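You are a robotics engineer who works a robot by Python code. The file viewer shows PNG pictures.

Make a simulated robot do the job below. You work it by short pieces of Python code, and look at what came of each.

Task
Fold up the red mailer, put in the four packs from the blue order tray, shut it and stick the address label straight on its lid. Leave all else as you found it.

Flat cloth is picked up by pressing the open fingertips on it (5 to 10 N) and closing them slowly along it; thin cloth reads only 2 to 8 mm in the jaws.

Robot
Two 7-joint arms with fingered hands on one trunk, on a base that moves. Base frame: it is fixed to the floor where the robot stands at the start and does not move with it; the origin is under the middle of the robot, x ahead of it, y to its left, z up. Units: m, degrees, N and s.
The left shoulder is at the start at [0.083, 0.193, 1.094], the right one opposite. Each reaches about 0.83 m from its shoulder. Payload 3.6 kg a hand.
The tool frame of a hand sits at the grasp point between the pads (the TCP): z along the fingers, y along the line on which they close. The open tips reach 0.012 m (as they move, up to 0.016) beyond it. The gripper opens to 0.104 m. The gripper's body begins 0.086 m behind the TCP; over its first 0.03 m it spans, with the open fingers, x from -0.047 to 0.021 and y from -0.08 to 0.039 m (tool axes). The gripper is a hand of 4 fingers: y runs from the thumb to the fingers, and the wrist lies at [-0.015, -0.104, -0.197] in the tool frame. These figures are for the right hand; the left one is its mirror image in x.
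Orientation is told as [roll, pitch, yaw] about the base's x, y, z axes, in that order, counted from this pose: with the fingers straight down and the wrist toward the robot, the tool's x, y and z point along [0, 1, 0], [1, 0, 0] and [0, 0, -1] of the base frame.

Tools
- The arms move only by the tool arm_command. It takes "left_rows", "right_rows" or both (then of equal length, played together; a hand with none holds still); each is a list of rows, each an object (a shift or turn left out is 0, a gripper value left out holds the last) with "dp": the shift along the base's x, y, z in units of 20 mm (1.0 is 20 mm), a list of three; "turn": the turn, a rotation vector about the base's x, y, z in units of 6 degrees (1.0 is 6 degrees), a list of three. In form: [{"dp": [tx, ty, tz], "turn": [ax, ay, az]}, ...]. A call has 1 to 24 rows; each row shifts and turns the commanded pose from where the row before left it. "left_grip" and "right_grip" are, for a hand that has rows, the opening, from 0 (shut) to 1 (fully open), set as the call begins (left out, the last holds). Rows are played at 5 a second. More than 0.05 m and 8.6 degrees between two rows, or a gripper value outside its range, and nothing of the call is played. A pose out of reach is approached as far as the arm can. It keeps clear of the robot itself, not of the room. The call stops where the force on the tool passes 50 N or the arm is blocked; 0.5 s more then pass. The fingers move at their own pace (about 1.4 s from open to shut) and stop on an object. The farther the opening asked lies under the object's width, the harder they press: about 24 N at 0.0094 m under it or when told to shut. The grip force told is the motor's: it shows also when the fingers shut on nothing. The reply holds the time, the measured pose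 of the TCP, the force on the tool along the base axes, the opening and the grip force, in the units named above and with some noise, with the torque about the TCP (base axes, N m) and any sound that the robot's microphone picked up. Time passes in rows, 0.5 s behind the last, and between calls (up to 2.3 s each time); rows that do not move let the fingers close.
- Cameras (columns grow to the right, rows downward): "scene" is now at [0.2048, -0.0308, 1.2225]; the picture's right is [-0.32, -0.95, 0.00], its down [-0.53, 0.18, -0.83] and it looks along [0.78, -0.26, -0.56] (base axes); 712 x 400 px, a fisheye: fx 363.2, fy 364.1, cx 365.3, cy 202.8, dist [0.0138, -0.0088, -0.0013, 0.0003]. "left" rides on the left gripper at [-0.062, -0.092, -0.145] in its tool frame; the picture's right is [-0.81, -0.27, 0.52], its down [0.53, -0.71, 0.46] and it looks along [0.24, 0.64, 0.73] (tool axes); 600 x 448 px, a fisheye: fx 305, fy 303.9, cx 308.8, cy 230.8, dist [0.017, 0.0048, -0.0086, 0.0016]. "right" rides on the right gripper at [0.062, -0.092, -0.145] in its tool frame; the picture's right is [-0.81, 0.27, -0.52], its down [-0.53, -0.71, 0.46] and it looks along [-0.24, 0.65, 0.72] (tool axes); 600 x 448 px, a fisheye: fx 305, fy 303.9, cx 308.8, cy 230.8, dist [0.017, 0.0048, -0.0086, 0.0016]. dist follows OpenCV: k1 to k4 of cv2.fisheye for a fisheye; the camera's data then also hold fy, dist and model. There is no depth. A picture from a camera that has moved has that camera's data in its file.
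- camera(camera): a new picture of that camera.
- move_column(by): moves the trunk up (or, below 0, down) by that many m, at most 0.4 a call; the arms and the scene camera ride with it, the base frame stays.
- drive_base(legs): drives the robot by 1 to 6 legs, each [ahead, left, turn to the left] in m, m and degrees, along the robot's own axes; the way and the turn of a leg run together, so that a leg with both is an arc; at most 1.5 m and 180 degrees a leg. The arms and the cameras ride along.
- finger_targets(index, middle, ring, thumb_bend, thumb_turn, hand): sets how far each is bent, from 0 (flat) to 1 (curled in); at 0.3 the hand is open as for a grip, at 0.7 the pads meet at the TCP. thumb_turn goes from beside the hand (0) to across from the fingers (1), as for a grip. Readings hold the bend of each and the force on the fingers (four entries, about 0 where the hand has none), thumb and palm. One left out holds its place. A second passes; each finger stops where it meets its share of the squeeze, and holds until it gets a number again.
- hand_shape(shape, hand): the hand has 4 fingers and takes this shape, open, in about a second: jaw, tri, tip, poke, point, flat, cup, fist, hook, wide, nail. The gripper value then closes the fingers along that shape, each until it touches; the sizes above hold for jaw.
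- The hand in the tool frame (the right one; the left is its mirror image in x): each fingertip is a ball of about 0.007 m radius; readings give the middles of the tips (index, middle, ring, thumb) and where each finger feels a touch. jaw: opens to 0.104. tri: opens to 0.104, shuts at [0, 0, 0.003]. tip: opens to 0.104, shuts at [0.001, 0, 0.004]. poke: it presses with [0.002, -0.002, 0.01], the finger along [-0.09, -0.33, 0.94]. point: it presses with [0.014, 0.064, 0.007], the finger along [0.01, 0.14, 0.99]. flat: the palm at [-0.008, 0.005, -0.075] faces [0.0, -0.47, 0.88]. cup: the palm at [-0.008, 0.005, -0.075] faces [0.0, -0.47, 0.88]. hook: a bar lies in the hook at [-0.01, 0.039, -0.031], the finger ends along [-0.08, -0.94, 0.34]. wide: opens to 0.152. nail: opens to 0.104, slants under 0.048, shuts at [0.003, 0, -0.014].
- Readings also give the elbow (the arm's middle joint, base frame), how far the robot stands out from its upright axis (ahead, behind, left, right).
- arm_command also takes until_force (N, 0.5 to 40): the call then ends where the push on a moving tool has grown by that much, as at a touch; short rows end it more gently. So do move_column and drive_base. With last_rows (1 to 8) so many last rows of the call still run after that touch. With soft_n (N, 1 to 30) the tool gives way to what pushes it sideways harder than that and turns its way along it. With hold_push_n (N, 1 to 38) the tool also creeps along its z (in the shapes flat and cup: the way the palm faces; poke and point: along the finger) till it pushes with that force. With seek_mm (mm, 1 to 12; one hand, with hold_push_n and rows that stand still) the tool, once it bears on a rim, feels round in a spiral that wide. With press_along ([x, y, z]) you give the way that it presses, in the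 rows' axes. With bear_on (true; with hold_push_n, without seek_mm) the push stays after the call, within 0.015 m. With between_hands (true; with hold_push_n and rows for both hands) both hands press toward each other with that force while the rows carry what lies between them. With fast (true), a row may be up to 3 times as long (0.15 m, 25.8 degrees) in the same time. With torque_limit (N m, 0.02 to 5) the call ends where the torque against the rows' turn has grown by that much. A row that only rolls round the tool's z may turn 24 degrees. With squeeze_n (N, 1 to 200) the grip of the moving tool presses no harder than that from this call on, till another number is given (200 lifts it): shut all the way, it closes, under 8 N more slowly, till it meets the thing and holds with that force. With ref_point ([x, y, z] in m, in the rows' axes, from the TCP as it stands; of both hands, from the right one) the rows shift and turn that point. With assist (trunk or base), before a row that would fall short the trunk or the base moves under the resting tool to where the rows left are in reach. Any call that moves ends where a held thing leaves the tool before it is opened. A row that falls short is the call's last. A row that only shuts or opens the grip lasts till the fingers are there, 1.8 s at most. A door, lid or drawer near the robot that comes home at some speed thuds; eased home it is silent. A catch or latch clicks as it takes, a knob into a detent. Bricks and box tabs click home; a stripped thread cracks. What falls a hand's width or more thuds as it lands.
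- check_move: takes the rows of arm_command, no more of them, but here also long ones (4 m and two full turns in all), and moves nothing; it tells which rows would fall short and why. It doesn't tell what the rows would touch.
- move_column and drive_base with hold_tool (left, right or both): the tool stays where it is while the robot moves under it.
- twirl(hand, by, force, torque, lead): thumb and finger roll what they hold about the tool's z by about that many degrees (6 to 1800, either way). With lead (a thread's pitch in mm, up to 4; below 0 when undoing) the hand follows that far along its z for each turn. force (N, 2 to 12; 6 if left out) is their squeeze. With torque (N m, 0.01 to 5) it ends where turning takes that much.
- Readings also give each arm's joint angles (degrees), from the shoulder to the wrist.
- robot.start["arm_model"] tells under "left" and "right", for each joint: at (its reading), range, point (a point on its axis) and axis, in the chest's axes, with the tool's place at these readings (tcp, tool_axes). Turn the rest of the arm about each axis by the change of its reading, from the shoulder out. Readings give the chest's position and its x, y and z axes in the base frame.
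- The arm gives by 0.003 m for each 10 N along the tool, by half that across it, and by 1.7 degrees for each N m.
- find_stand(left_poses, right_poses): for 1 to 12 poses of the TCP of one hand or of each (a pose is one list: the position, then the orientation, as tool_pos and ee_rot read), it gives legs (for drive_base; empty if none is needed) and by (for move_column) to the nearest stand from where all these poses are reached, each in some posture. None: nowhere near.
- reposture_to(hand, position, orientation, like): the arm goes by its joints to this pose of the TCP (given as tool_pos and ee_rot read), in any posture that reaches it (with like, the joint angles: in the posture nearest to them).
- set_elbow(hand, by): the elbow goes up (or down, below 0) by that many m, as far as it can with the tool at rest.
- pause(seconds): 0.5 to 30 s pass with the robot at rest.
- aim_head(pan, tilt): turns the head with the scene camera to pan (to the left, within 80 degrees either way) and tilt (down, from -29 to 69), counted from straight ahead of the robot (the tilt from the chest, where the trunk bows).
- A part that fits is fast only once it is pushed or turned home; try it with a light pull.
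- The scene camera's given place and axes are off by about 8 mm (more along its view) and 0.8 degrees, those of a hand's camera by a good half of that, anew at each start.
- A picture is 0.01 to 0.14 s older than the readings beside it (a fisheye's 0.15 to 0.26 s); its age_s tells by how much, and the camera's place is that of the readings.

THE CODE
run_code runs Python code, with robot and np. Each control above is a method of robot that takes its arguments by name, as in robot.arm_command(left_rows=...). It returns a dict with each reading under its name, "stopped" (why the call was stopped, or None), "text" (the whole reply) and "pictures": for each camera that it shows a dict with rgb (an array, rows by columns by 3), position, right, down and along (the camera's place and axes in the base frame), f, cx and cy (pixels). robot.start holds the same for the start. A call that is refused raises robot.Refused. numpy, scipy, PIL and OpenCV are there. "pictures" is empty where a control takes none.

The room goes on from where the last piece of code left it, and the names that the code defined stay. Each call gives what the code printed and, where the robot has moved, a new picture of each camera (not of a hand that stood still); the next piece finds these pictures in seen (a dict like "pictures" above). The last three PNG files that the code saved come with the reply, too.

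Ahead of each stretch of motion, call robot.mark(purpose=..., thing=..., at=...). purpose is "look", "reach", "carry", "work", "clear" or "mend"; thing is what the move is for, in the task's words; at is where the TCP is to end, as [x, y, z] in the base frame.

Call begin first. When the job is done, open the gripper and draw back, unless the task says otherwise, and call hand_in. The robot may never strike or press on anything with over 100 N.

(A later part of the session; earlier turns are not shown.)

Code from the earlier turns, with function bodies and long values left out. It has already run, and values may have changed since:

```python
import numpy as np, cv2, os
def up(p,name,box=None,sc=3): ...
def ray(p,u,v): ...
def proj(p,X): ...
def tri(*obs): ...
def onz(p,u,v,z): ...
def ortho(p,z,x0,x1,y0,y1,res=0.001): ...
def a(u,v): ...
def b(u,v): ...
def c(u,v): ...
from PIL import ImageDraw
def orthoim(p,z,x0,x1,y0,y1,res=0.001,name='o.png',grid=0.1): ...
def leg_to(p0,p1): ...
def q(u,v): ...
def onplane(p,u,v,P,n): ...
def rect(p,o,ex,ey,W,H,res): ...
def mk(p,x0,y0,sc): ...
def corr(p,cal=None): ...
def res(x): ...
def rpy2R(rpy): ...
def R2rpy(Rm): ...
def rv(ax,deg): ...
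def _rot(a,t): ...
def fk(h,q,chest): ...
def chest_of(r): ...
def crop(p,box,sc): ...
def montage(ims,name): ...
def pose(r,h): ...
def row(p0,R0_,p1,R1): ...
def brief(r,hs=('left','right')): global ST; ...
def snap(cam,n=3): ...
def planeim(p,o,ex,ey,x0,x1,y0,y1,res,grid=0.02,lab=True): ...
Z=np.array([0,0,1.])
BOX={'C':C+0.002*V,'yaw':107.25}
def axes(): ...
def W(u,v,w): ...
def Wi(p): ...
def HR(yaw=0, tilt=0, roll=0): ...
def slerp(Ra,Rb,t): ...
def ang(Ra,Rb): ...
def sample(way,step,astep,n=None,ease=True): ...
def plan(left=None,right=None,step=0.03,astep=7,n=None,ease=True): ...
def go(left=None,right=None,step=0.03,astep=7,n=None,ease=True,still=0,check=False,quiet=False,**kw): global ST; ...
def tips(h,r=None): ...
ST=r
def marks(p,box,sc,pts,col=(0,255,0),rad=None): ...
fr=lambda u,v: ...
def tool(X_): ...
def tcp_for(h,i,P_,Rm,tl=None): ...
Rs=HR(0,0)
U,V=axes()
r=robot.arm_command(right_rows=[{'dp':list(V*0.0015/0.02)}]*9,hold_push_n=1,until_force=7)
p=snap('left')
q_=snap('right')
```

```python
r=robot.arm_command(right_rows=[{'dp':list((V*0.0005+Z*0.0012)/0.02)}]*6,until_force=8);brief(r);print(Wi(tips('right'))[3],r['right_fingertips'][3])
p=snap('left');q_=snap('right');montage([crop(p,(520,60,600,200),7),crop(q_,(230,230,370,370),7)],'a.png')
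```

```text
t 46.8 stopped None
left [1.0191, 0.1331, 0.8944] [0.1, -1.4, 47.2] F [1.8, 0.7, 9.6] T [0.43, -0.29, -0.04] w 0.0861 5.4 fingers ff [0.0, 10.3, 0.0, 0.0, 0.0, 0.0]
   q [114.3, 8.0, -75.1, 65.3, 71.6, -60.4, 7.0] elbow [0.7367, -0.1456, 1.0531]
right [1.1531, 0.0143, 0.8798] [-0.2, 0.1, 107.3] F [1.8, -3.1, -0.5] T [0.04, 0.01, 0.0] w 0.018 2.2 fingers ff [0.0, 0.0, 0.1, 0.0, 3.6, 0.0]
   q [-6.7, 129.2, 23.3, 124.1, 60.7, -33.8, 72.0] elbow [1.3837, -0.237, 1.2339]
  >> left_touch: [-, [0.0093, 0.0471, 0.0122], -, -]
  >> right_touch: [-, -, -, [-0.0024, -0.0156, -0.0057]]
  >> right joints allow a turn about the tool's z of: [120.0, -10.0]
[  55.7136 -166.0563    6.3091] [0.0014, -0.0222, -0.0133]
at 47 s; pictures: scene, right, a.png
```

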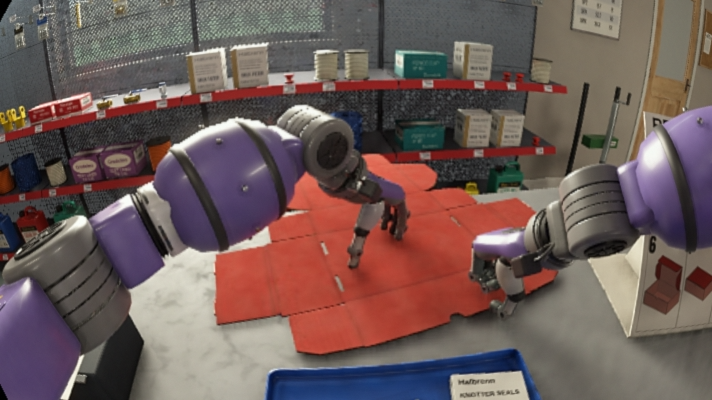

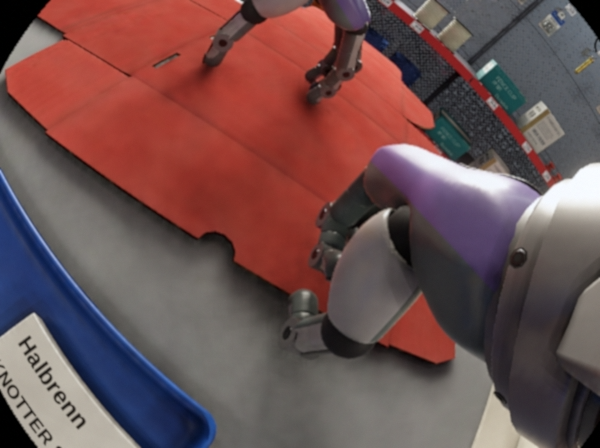

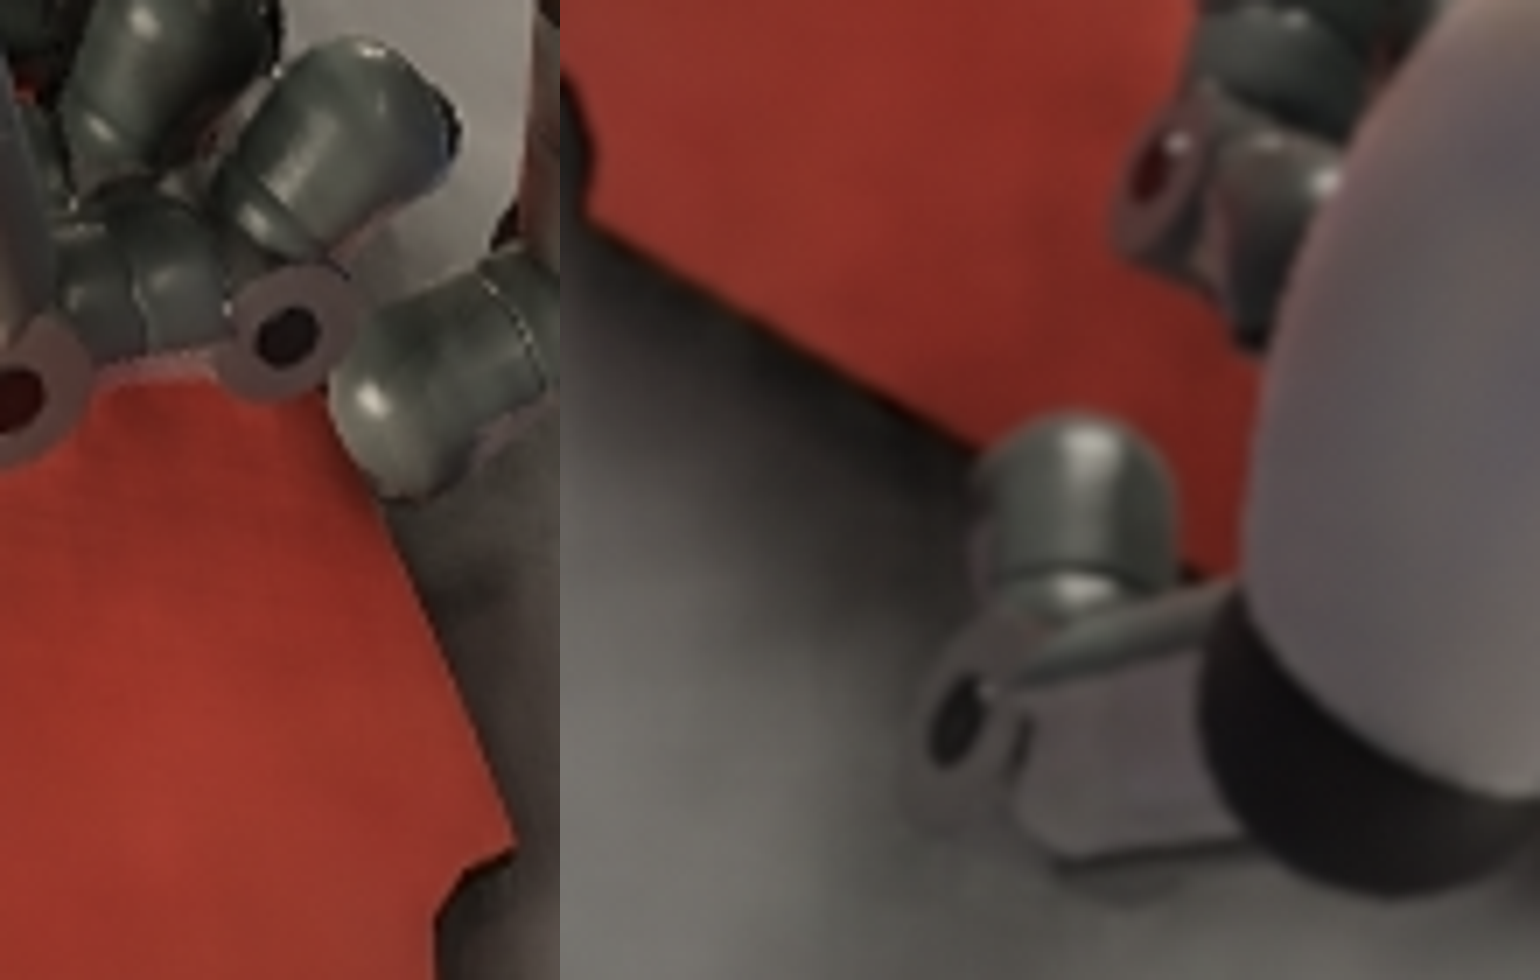

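```python
cpt=np.array([0.0,-0.0156,-0.0057])
p_,Rm=pose(ST,'right');e0=Wi(p_+Rm@cpt);print(e0)
hv,hw=e0[1]+81,-6.0
th0=np.degrees(np.arctan2(e0[2]-hw,81))
way=[(W(e0[0],hv-80.5*np.cos(np.radians(t)),hw+80.5*np.sin(np.radians(t)))-Rs@cpt,Rs) for t in np.linspace(th0+5,65,12)]
robot.mark(purpose="work",thing="red mailer: front wall",at=list(way[-1][0]))
r=go(right=way,step=0.005,ease=False,until_force=8);print(Wi(tips('right'))[3],r['right_fingertips'][3],r['left_force'])
```

```text
[  57.1344 -159.4683   -1.2975]
t 50.9 stopped None
right [1.139, 0.0594, 0.9491] [-0.3, 0.2, 107.3] F [-0.7, 0.0, 0.4] T [-0.01, 0.02, 0.0] w 0.0169 0.0 fingers ff [0.1, 0.1, 0.1, 0.1, 0.1, 0.0]
   q [-4.0, 134.8, 29.5, 112.7, 86.4, -35.2, 51.8] elbow [1.3601, -0.2313, 1.2602]
  >> left_touch: [-, [0.0092, 0.0468, 0.0127], -, -]
  >> right joints allow a turn about the tool's z of: [90.0, -120.0]
[  55.1912 -115.6776   76.5323] [0.0018, -0.0191, -0.0142] [0.1, 0.4, 10.0]
at 51 s; pictures: scene, right
```

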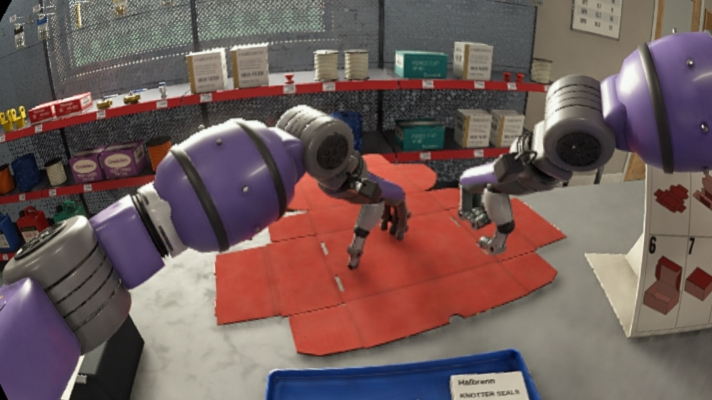

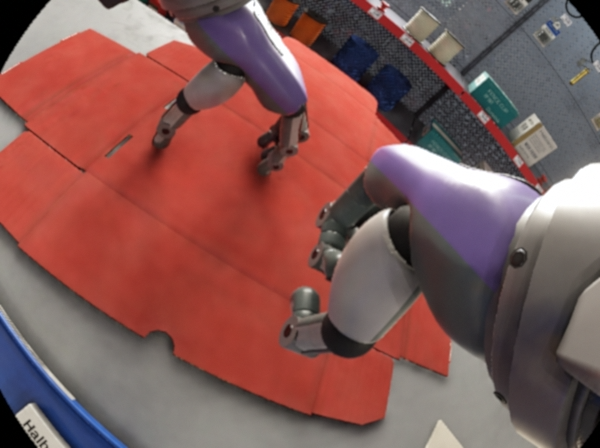

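```python
ANG=dict(F=0,B=0,eFL=0,eFR=0,eBL=0,eBR=0,L=0,R=0,Lc=0,Rc=0,Li=0,Ri=0,lid=0,dL=0,dR=0,tuck=0)
def child(fr,o,ex,ey,a):
    # fr=(origin,ex,ey,n); hinge at local point o, running along local dir ex, panel extends along local dir ey, folded by a toward n
    O,X_,Y_,N=fr;O2=O+o[0]*X_+o[1]*Y_;E=ex[0]*X_+ex[1]*Y_;D_=ey[0]*X_+ey[1]*Y_;a=np.radians(a)
    return (O2,E,D_*np.cos(a)+N*np.sin(a),N*np.cos(a)-D_*np.sin(a))
def frames(A):
    b=(np.zeros(3),np.array([1.,0,0]),np.array([0,1.,0]),np.array([0,0,1.]));f={'base':b}
    f['F']=child(b,(0,-81.5),(1,0),(0,-1),A['F']);f['B']=child(b,(0,81.5),(1,0),(0,1),A['B'])
    f['lid']=child(f['B'],(0,83),(1,0),(0,1),A['lid']);f['tuck']=child(f['lid'],(0,159),(1,0),(0,1),A['tuck'])
    for s,n in((-1,'L'),(1,'R')):
        for w in'FB':f['e'+w+n]=child(f[w],(s*122,0),(0,1),(s,0),A['e'+w+n])
        f[n]=child(b,(s*123.5,0),(0,1),(s,0),A[n]);f[n+'c']=child(f[n],(0,83),(1,0),(0,1),A[n+'c']);f[n+'i']=child(f[n+'c'],(0,7),(1,0),(0,1),A[n+'i'])
        f['d'+n]=child(f['lid'],(s*113,0),(0,1),(s,0),A['d'+n])
    return f
_ear=[(3.5,0),(3.5,72),(7,76.5),(63,76.5),(75,54),(79,0)];_dust=[(1,0),(2,9),(14,31),(34,52),(56,66),(73,73),(127,73),(155,0)]
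POLY={'base':[(-123.5,-81.5),(123.5,-81.5),(123.5,81.5),(-123.5,81.5)],'F':[(-122,0),(122,0),(122,81),(11,81),(7,73),(0,70),(-7,73),(-11,81),(-122,81)],'B':[(-122,0),(122,0),(122,83),(-122,83)],
'lid':[(-113,0),(113,0),(113,159),(-113,159)],'tuck':[(-110,0),(110,0),(109,56),(105,66),(95,72),(-95,72),(-105,66),(-109,56)],'dL':_dust,'dR':_dust}
for n in'LR':
    POLY[n]=[(-82.5,0),(82.5,0),(82.5,83),(-82.5,83)];POLY[n+'c']=[(-79,0),(79,0),(79,7),(-79,7)];POLY[n+'i']=[(-79,0),(79,0),(76,77.5),(-76,77.5)]
    POLY['eF'+n]=POLY['eB'+n]=_ear
def loc(name,x,y,n=0,A=None):
    O,X_,Y_,N=frames(A or ANG)[name];return O+x*X_+y*Y_+n*N
def polys(A=None):
    f=frames(A or ANG);return {k:np.array([f[k][0]+x*f[k][1]+y*f[k][2] for x,y in P]) for k,P in POLY.items()}
def overlay(p,box=None,sc=3,A=None,only=None,col=(0,255,255),pts=()):
    box=box or (0,0,p['rgb'].shape[1],p['rgb'].shape[0]);im=crop(p,box,sc);d=ImageDraw.Draw(im);pc_=corr(p)
    for k,P_ in polys(A).items():
        if only is not None and k not in only:continue
        for a_,b_ in zip(P_,np.roll(P_,-1,0)):
            n=max(2,int(np.linalg.norm(b_-a_)/4));Q=np.array([W(*(a_+(b_-a_)*t)) for t in np.linspace(0,1,n)])
            for x,y in (proj(pc_,Q)+.5-box[:2])*sc:d.ellipse([x-.8,y-.8,x+.8,y+.8],fill=col)
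    for X_ in pts:
        x,y=(proj(pc_,X_)+.5-box[:2])*sc;d.ellipse([x-4,y-4,x+4,y+4],outline=(0,255,0))
    return im
def snaps(cams=('scene','left','right'),n=3):
    global PS
    PS={k:snap(k,n) for k in cams};return PS
snaps()
overlay(PS['scene'],(200,140,600,380),4).save('a.png');overlay(PS['right'],(0,0,480,448),3).save('b.png');overlay(PS['left'],(200,0,600,448),3).save('c.png')
```

```text
at 51 s; pictures: a.png, b.png, c.png
```

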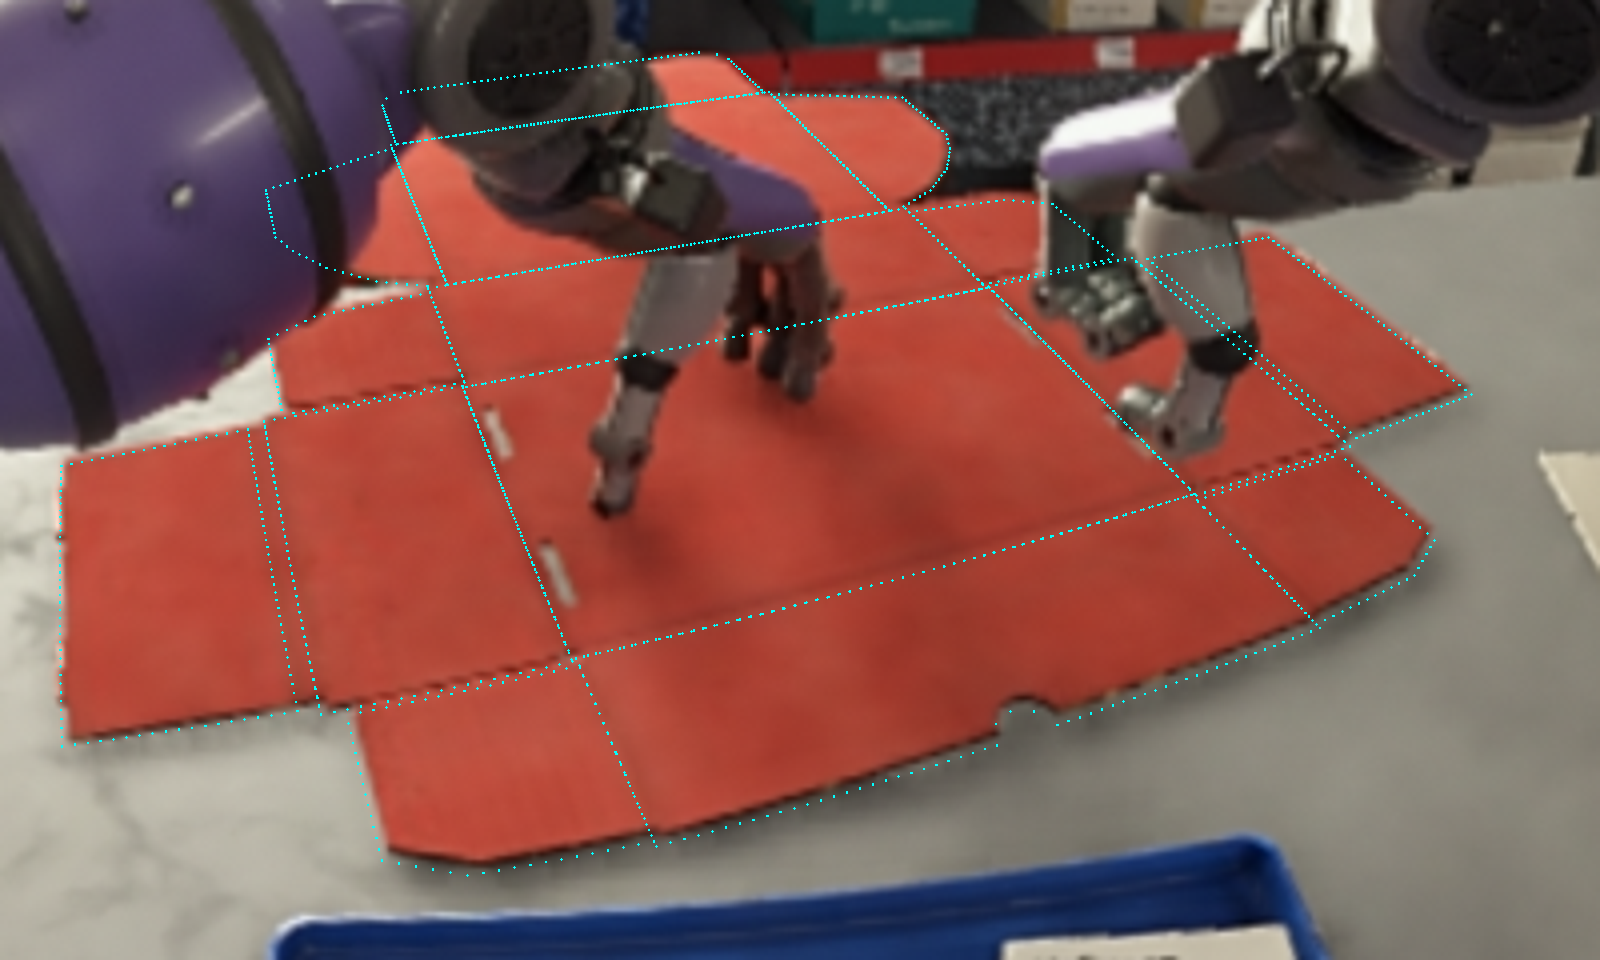

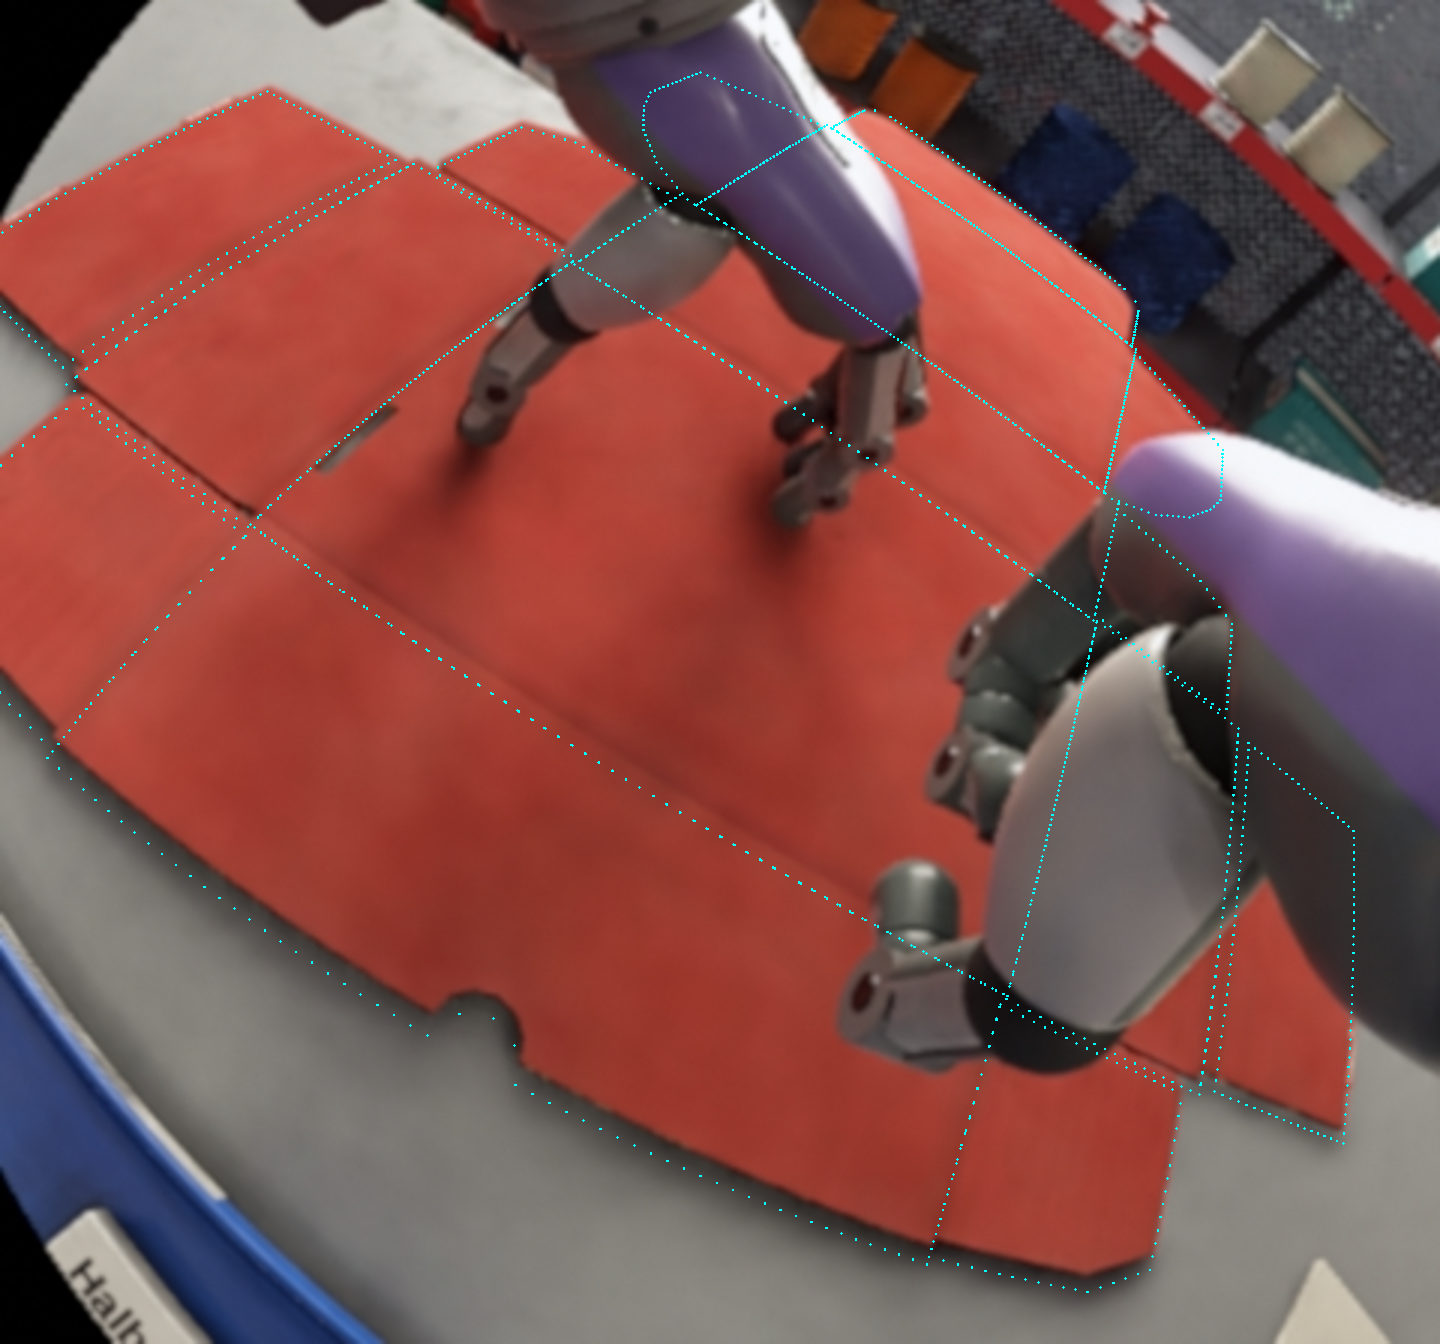

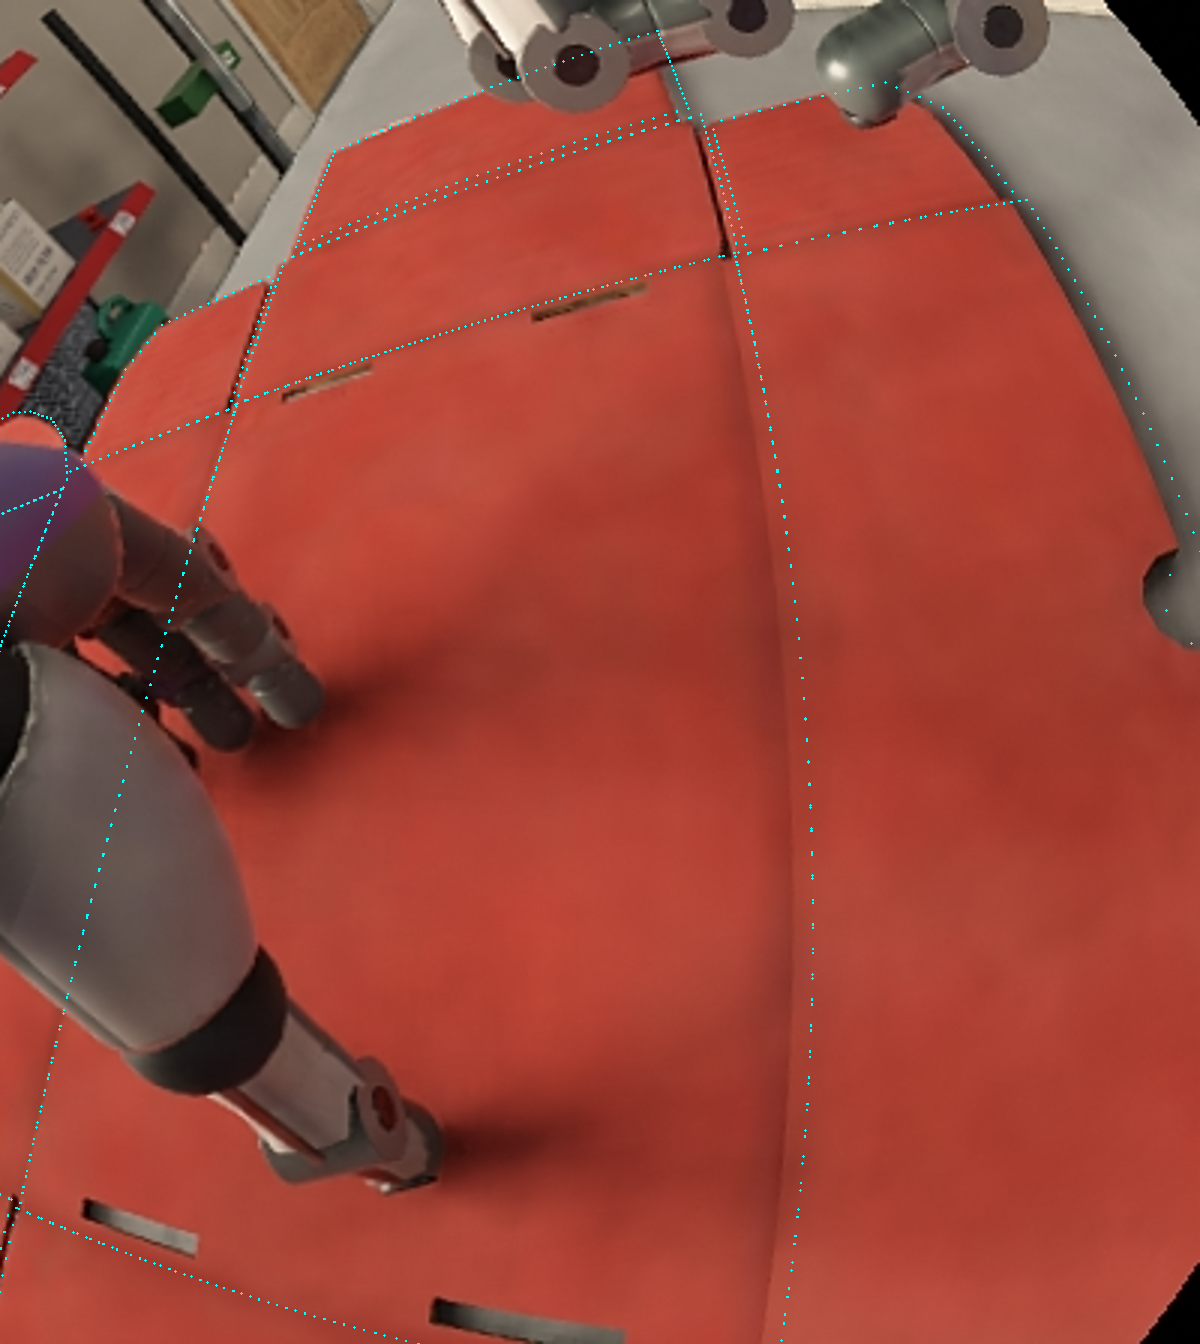

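```python
fs=mk(corr(PS['scene']),200,140,4);fr=mk(corr(PS['right']),0,0,3);fl=mk(corr(PS['left']),200,0,3)
for n,o in dict(nL=[fs(997,733),fr(435,1012)],nR=[fs(1060,710),fr(527,1070),fl(1180,548)],FL=[fs(570,652),fr(250,513)],FR=[fs(1190,487),fl(727,256)],FwL=[fs(660,833),fr(58,742)],FwR=[fs(1312,615),fr(935,1243),fl(1003,200)],
  sl1=[fs(568,604),fr(322,468),fl(620,1336)],sl2=[fs(548,542),fr(390,408),fl(432,1310)],RiF=[fs(1468,388),fr(1343,1128)],RiB=[fs(1262,232),fl(333,152)],LiB=[fs(62,462),fr(268,86)]).items():
    X_,e=tri(*o);print(n,Wi(X_).round(1),e)
```

```text
nL [ -10.7 -158.5    2.2] [0.0015, 0.0015]
nR [  12.6 -158.5    1.3] [0.0016, 0.0007, 0.001]
FL [-123.9  -80.9    3.2] [0.0004, 0.0004]
FR [122.4 -79.3   1.1] [0.0007, 0.0007]
FwL [-120.3 -159.     2.3] [0.0009, 0.0009]
FwR [ 123.  -156.4    0.2] [0.0003, 0.0003, 0.0001]
sl1 [-117.3  -57.3    2.7] [0.0012, 0.002, 0.002]
sl2 [-116.7  -27.7    5.4] [0.0009, 0.0012, 0.0011]
RiF [301.5 -65.7  -6.8] [0.001, 0.001]
RiB [284.6  74.4   3.4] [0.0012, 0.0012]
LiB [-289.9   74.9    2.8] [0.0004, 0.0004]
at 51 s; pictures: none, as the robot has not moved
```

```python
p=snap('left',6);pR,RR=pose(ST,'right');tc=np.array(ST['right_fingertips'][3])
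im=planeim(corr(p),pR+RR@tc,RR[:,1],-RR[:,2],-0.04,0.05,-0.025,0.03,0.00008,grid=0.005);im.save('a.png')
o,d=ray(corr(p),*proj(corr(p),pR+RR@tc));print(d@RR)
p=PS['scene']
im=planeim(corr(p),pR+RR@tc,RR[:,1],-RR[:,2],-0.04,0.05,-0.025,0.03,0.00008,grid=0.005);im.save('b.png')
o,d=ray(corr(p),*proj(corr(p),pR+RR@tc));print(d@RR)
pL,RL=pose(ST,'left');tc=np.array(ST['left_fingertips'][0]);p=snap('right',6)
im=planeim(corr(p),pL+RL@[tc[0],0,0],RL[:,1],-RL[:,2],-0.09,0.08,-0.025,0.1,0.00013,grid=0.01);im.save('c.png')
o,d=ray(corr(p),*proj(corr(p),pL));print(d@RL,ST['left_fingertips'])
```

```text
[-0.8785 -0.1505  0.4535]
[-0.548   0.6197  0.5619]
[0.6518 0.2391 0.7198] [[-0.0058, 0.0411, 0.0034], [0.0119, 0.0461, 0.0043], [0.027, 0.0415, -0.0001], [0.0031, -0.0592, 0.0013]]
at 51 s; pictures: a.png, b.png, c.png
```

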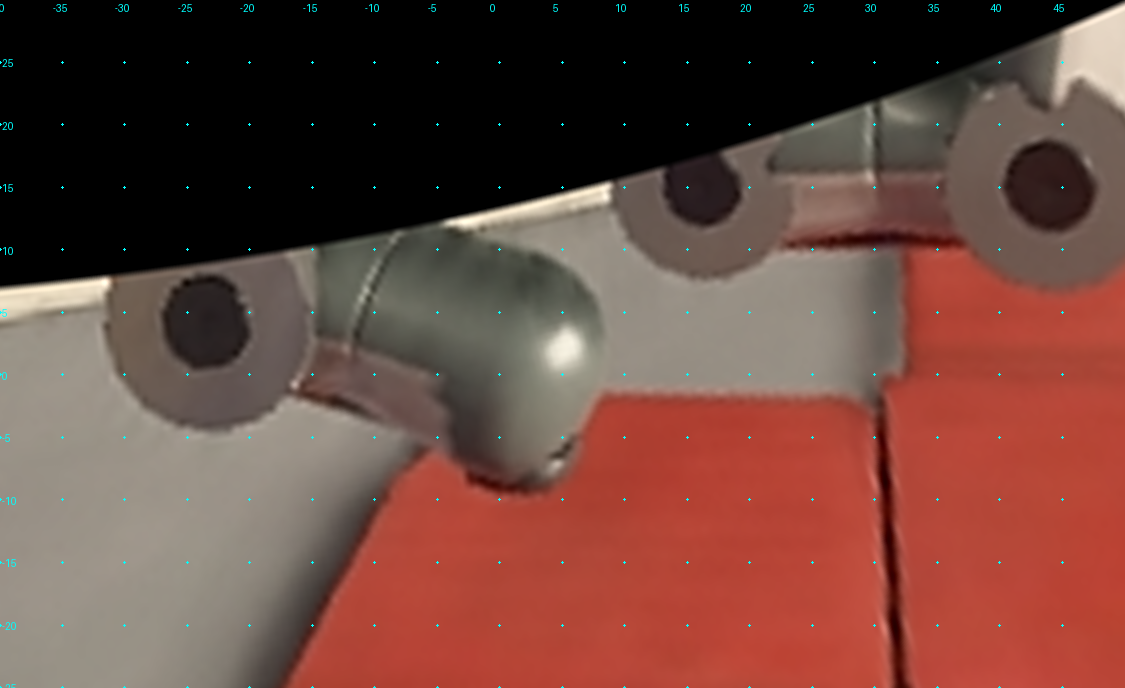

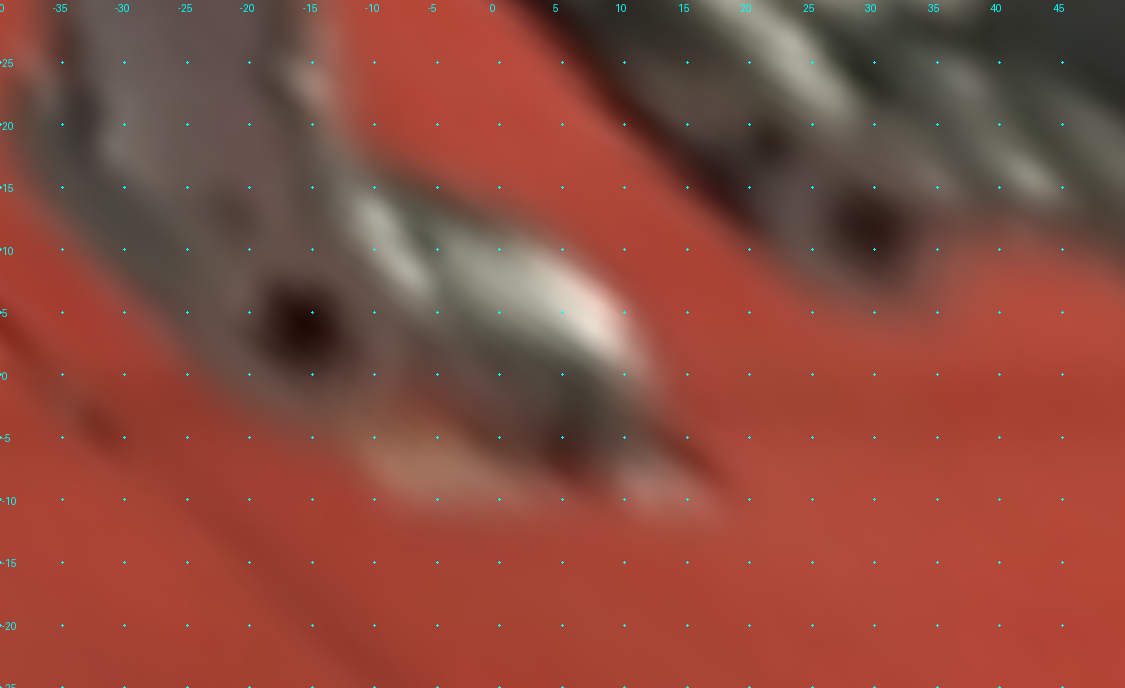

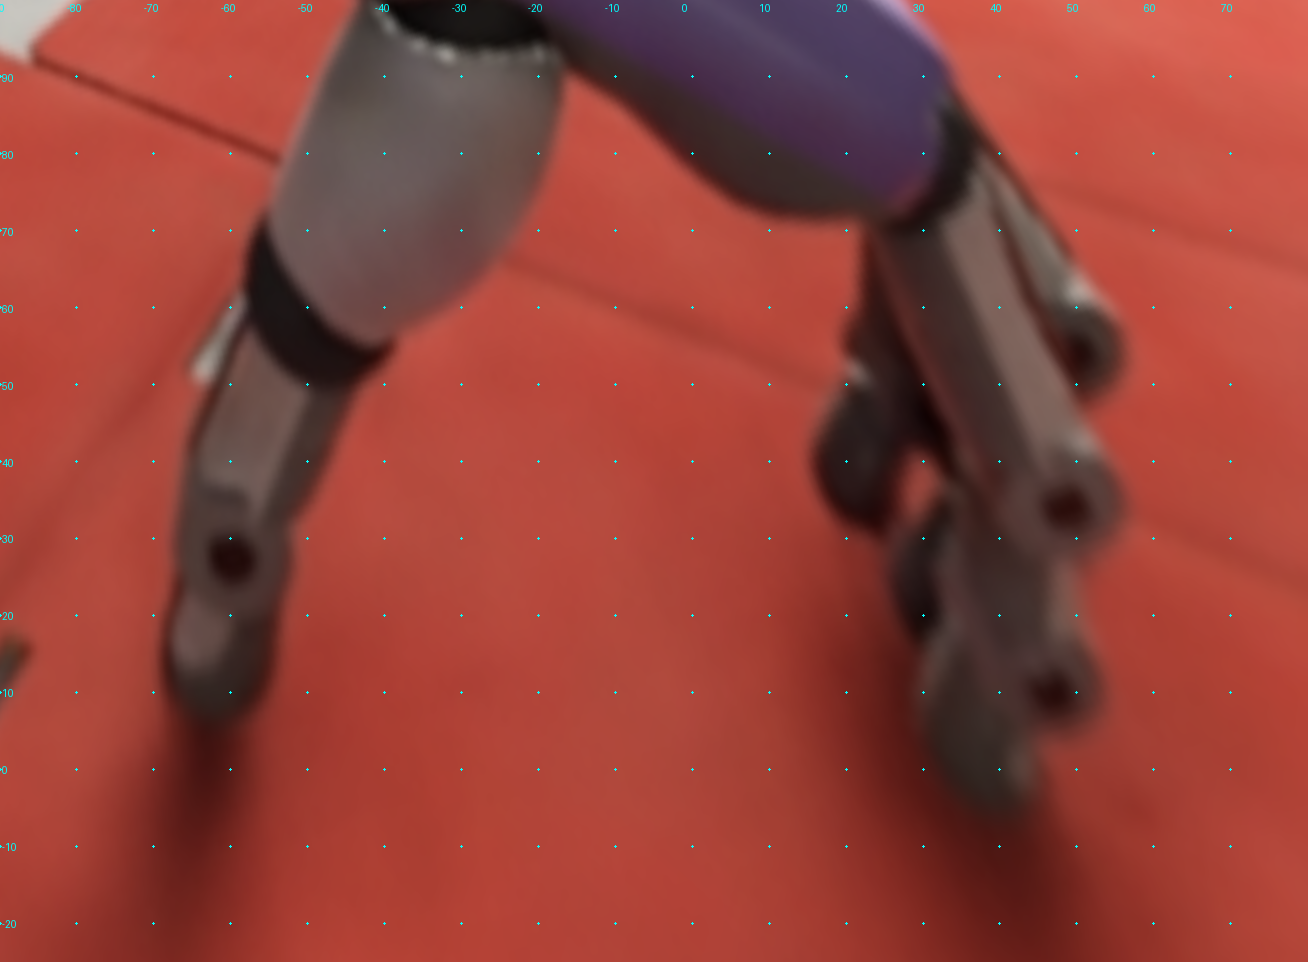

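```python
BOX['C']=W(1,3.5,0)
robot.mark(purpose="mend",thing="red mailer: front wall",at=list(W(40,-115,15)))
r=robot.arm_command(left_rows=[{'dp':[0,0,0]}]*4,hold_push_n=16,bear_on=True);brief(r,['left'])
r=robot.hand_shape(shape='jaw',hand='right');ST=r
r=robot.finger_targets(index=0.93,middle=0.93,ring=0.93,thumb_bend=0.3,thumb_turn=1.0,hand='right');ST=r;print(r['right_fingertips'],r['right_bend'])
Rs=HR(0,-10)
r=go(right=[(tcp_for('right',3,W(35,-174,30),Rs),Rs),(tcp_for('right',3,W(35,-174,6),Rs),Rs)],step=0.012,quiet=True)
r=go(right=[(tcp_for('right',3,W(35,-174,-3),Rs),Rs)],step=0.0015,ease=False,until_force=2.5)
print(Wi(tips('right')),r['right_fingertips'])
```

```text
t 52.2 stopped None
left [1.0202, 0.1335, 0.8926] [0.4, -1.8, 47.2] F [0.6, 0.1, 16.1] T [0.51, -0.45, -0.04] w 0.0867 7.6 fingers ff [5.6, 10.2, 0.0, 0.0, 0.3, 0.0]
   q [114.0, 8.1, -75.1, 65.4, 71.3, -59.8, 7.1] elbow [0.7379, -0.1471, 1.0507]
  >> left_touch: [[-0.0098, 0.0438, 0.0122], [0.0086, 0.0454, 0.0117], -, -]
  >> left joints allow a turn about the tool's z of: [40.0, -90.0]
[[0.0071, 0.0068, 0.0039], [-0.0092, 0.0095, -0.0045], [-0.0269, 0.0084, -0.0052], [0.0013, -0.06, 0.001]] [0.69, 0.72, 0.71, 0.34, 0.98]
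t 58.3 stopped stopped in row 6 (right hand): the force on the tool changed by as much as was asked; the commanded pose now lies on the row's line, as far along as the tool got
right [1.1237, 0.0399, 0.8781] [-0.1, 10.0, 107.1] F [1.1, -1.9, 5.9] T [-0.29, -0.08, 0.09] w 0.0453 2.9 fingers ff [0.1, 0.1, 0.0, 0.0, 5.7, 0.1]
   q [-17.8, 135.9, 37.2, 110.3, 85.8, -41.4, 52.5] elbow [1.3488, -0.1924, 1.2217]
  >> left_touch: [-, [0.0088, 0.0466, 0.0115], -, -]
  >> right_touch: [-, -, -, [0.0038, -0.0549, 0.0083]]
  >> right joints allow a turn about the tool's z of: [70.0, -110.0]
  >> stopped in row 6 (right hand): the force on the tool changed by as much as was asked; the commanded pose now lies on the row's line, as far along as the tool got
[[  31.663  -121.5883   34.6096]
 [  44.9618 -119.4647   38.2127]
 [  59.6484 -121.3068   43.5324]
 [  32.7129 -170.1183   -1.612 ]] [[0.0039, -0.0148, -0.0414], [-0.0094, -0.0133, -0.0453], [-0.0241, -0.016, -0.0502], [0.0028, -0.0563, 0.0027]]
at 58 s; pictures: scene, right, left
```

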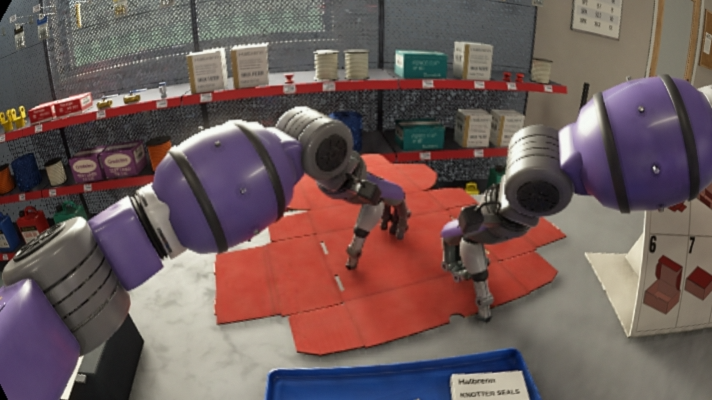

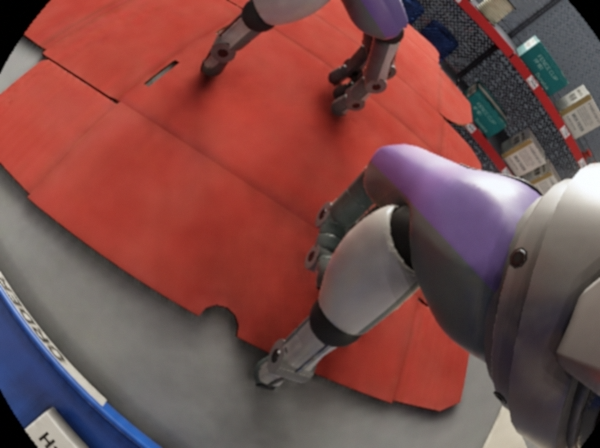

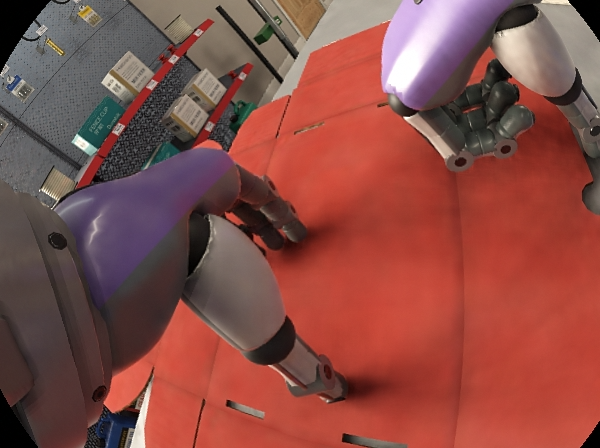

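```python
U,V=axes()
robot.mark(purpose="work",thing="red mailer: front wall",at=list(pose(ST,'right')[0]+0.003*V))
r=robot.arm_command(right_rows=[{'dp':list(Z*0.0013/0.02)}]+[{'dp':[0,0,0]}]*2);brief(r,['right']);print(Wi(tips('right'))[3],r['right_fingertips'][3])
r=robot.arm_command(right_rows=[{'dp':[0,0,0]}]*4,hold_push_n=5,press_along=list(V));brief(r);print(Wi(tips('right'))[3],r['right_fingertips'][3])
```

```text
t 59.0 stopped None
right [1.126, 0.0394, 0.8796] [-0.2, 10.1, 107.1] F [2.9, -3.3, 4.5] T [-0.23, -0.08, 0.07] w 0.0478 3.2 fingers ff [0.0, 0.0, 0.0, 0.1, 5.8, 0.0]
   q [-17.6, 135.8, 37.2, 110.3, 86.2, -41.6, 52.1] elbow [1.3455, -0.1957, 1.2236]
  >> left_touch: [-, [0.0092, 0.0458, 0.0115], -, -]
  >> right_touch: [-, -, -, [0.0037, -0.0511, 0.0086]]
  >> right joints allow a turn about the tool's z of: [70.0, -110.0]
[  33.974  -169.123    -1.1145] [0.0036, -0.054, 0.0034]
t 60.4 stopped None
left [1.0178, 0.1333, 0.8928] [0.4, -1.9, 47.3] F [0.2, -0.2, 15.6] T [0.59, -0.38, -0.04] w 0.0884 7.6 fingers ff [0.3, 14.8, 0.0, 0.1, 0.1, 0.0]
   q [114.1, 8.2, -75.0, 65.6, 71.2, -59.9, 7.2] elbow [0.737, -0.1468, 1.0509]
right [1.1247, 0.0404, 0.8804] [-0.2, 10.1, 107.2] F [2.3, -3.4, 4.5] T [-0.23, 0.0, 0.07] w 0.0485 2.5 fingers ff [0.1, 0.0, 0.1, 0.1, 5.8, 0.0]
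   q [-17.9, 136.1, 37.3, 109.9, 86.3, -41.5, 51.9] elbow [1.3499, -0.1923, 1.2256]
  >> left_touch: [-, [0.0085, 0.0461, 0.0107], -, -]
  >> right_touch: [-, -, -, [0.0045, -0.0525, 0.008]]
  >> right joints allow a turn about the tool's z of: [70.0, -110.0]
[  31.7185 -169.1075    0.8298] [0.005, -0.0555, 0.0025]
at 60 s; pictures: scene, right
```

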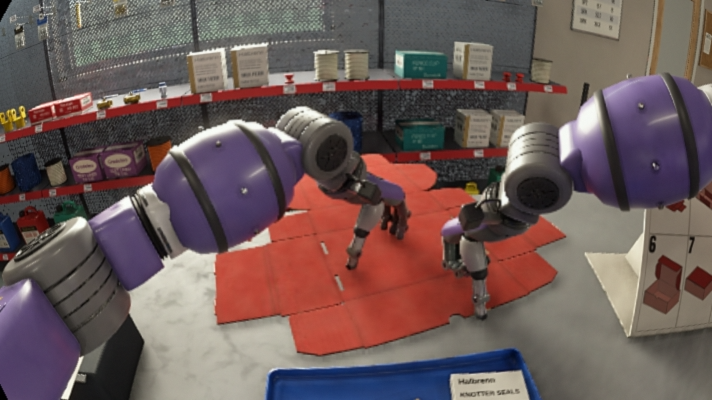

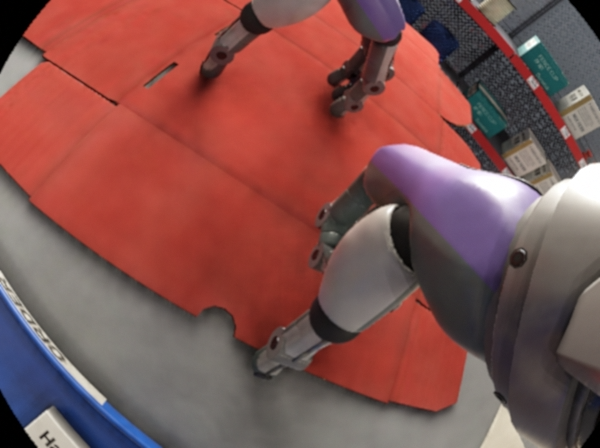

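```python
snaps(n=4)
T_=tips('right')[3:]
montage([marks(PS['right'],(220,310,340,420),7,T_,rad=.007),marks(PS['scene'],(440,270,520,340),10,T_,rad=.007)],'a.png')
overlay(PS['right'],(0,150,480,448),3).save('b.png')
marks(PS['left'],(520,130,600,260),7,T_,rad=.007).save('c.png')
print(ST['right_bend'])
```

```text
[0.93, 0.93, 0.93, 0.33, 0.98]
at 60 s; pictures: a.png, b.png, c.png
```

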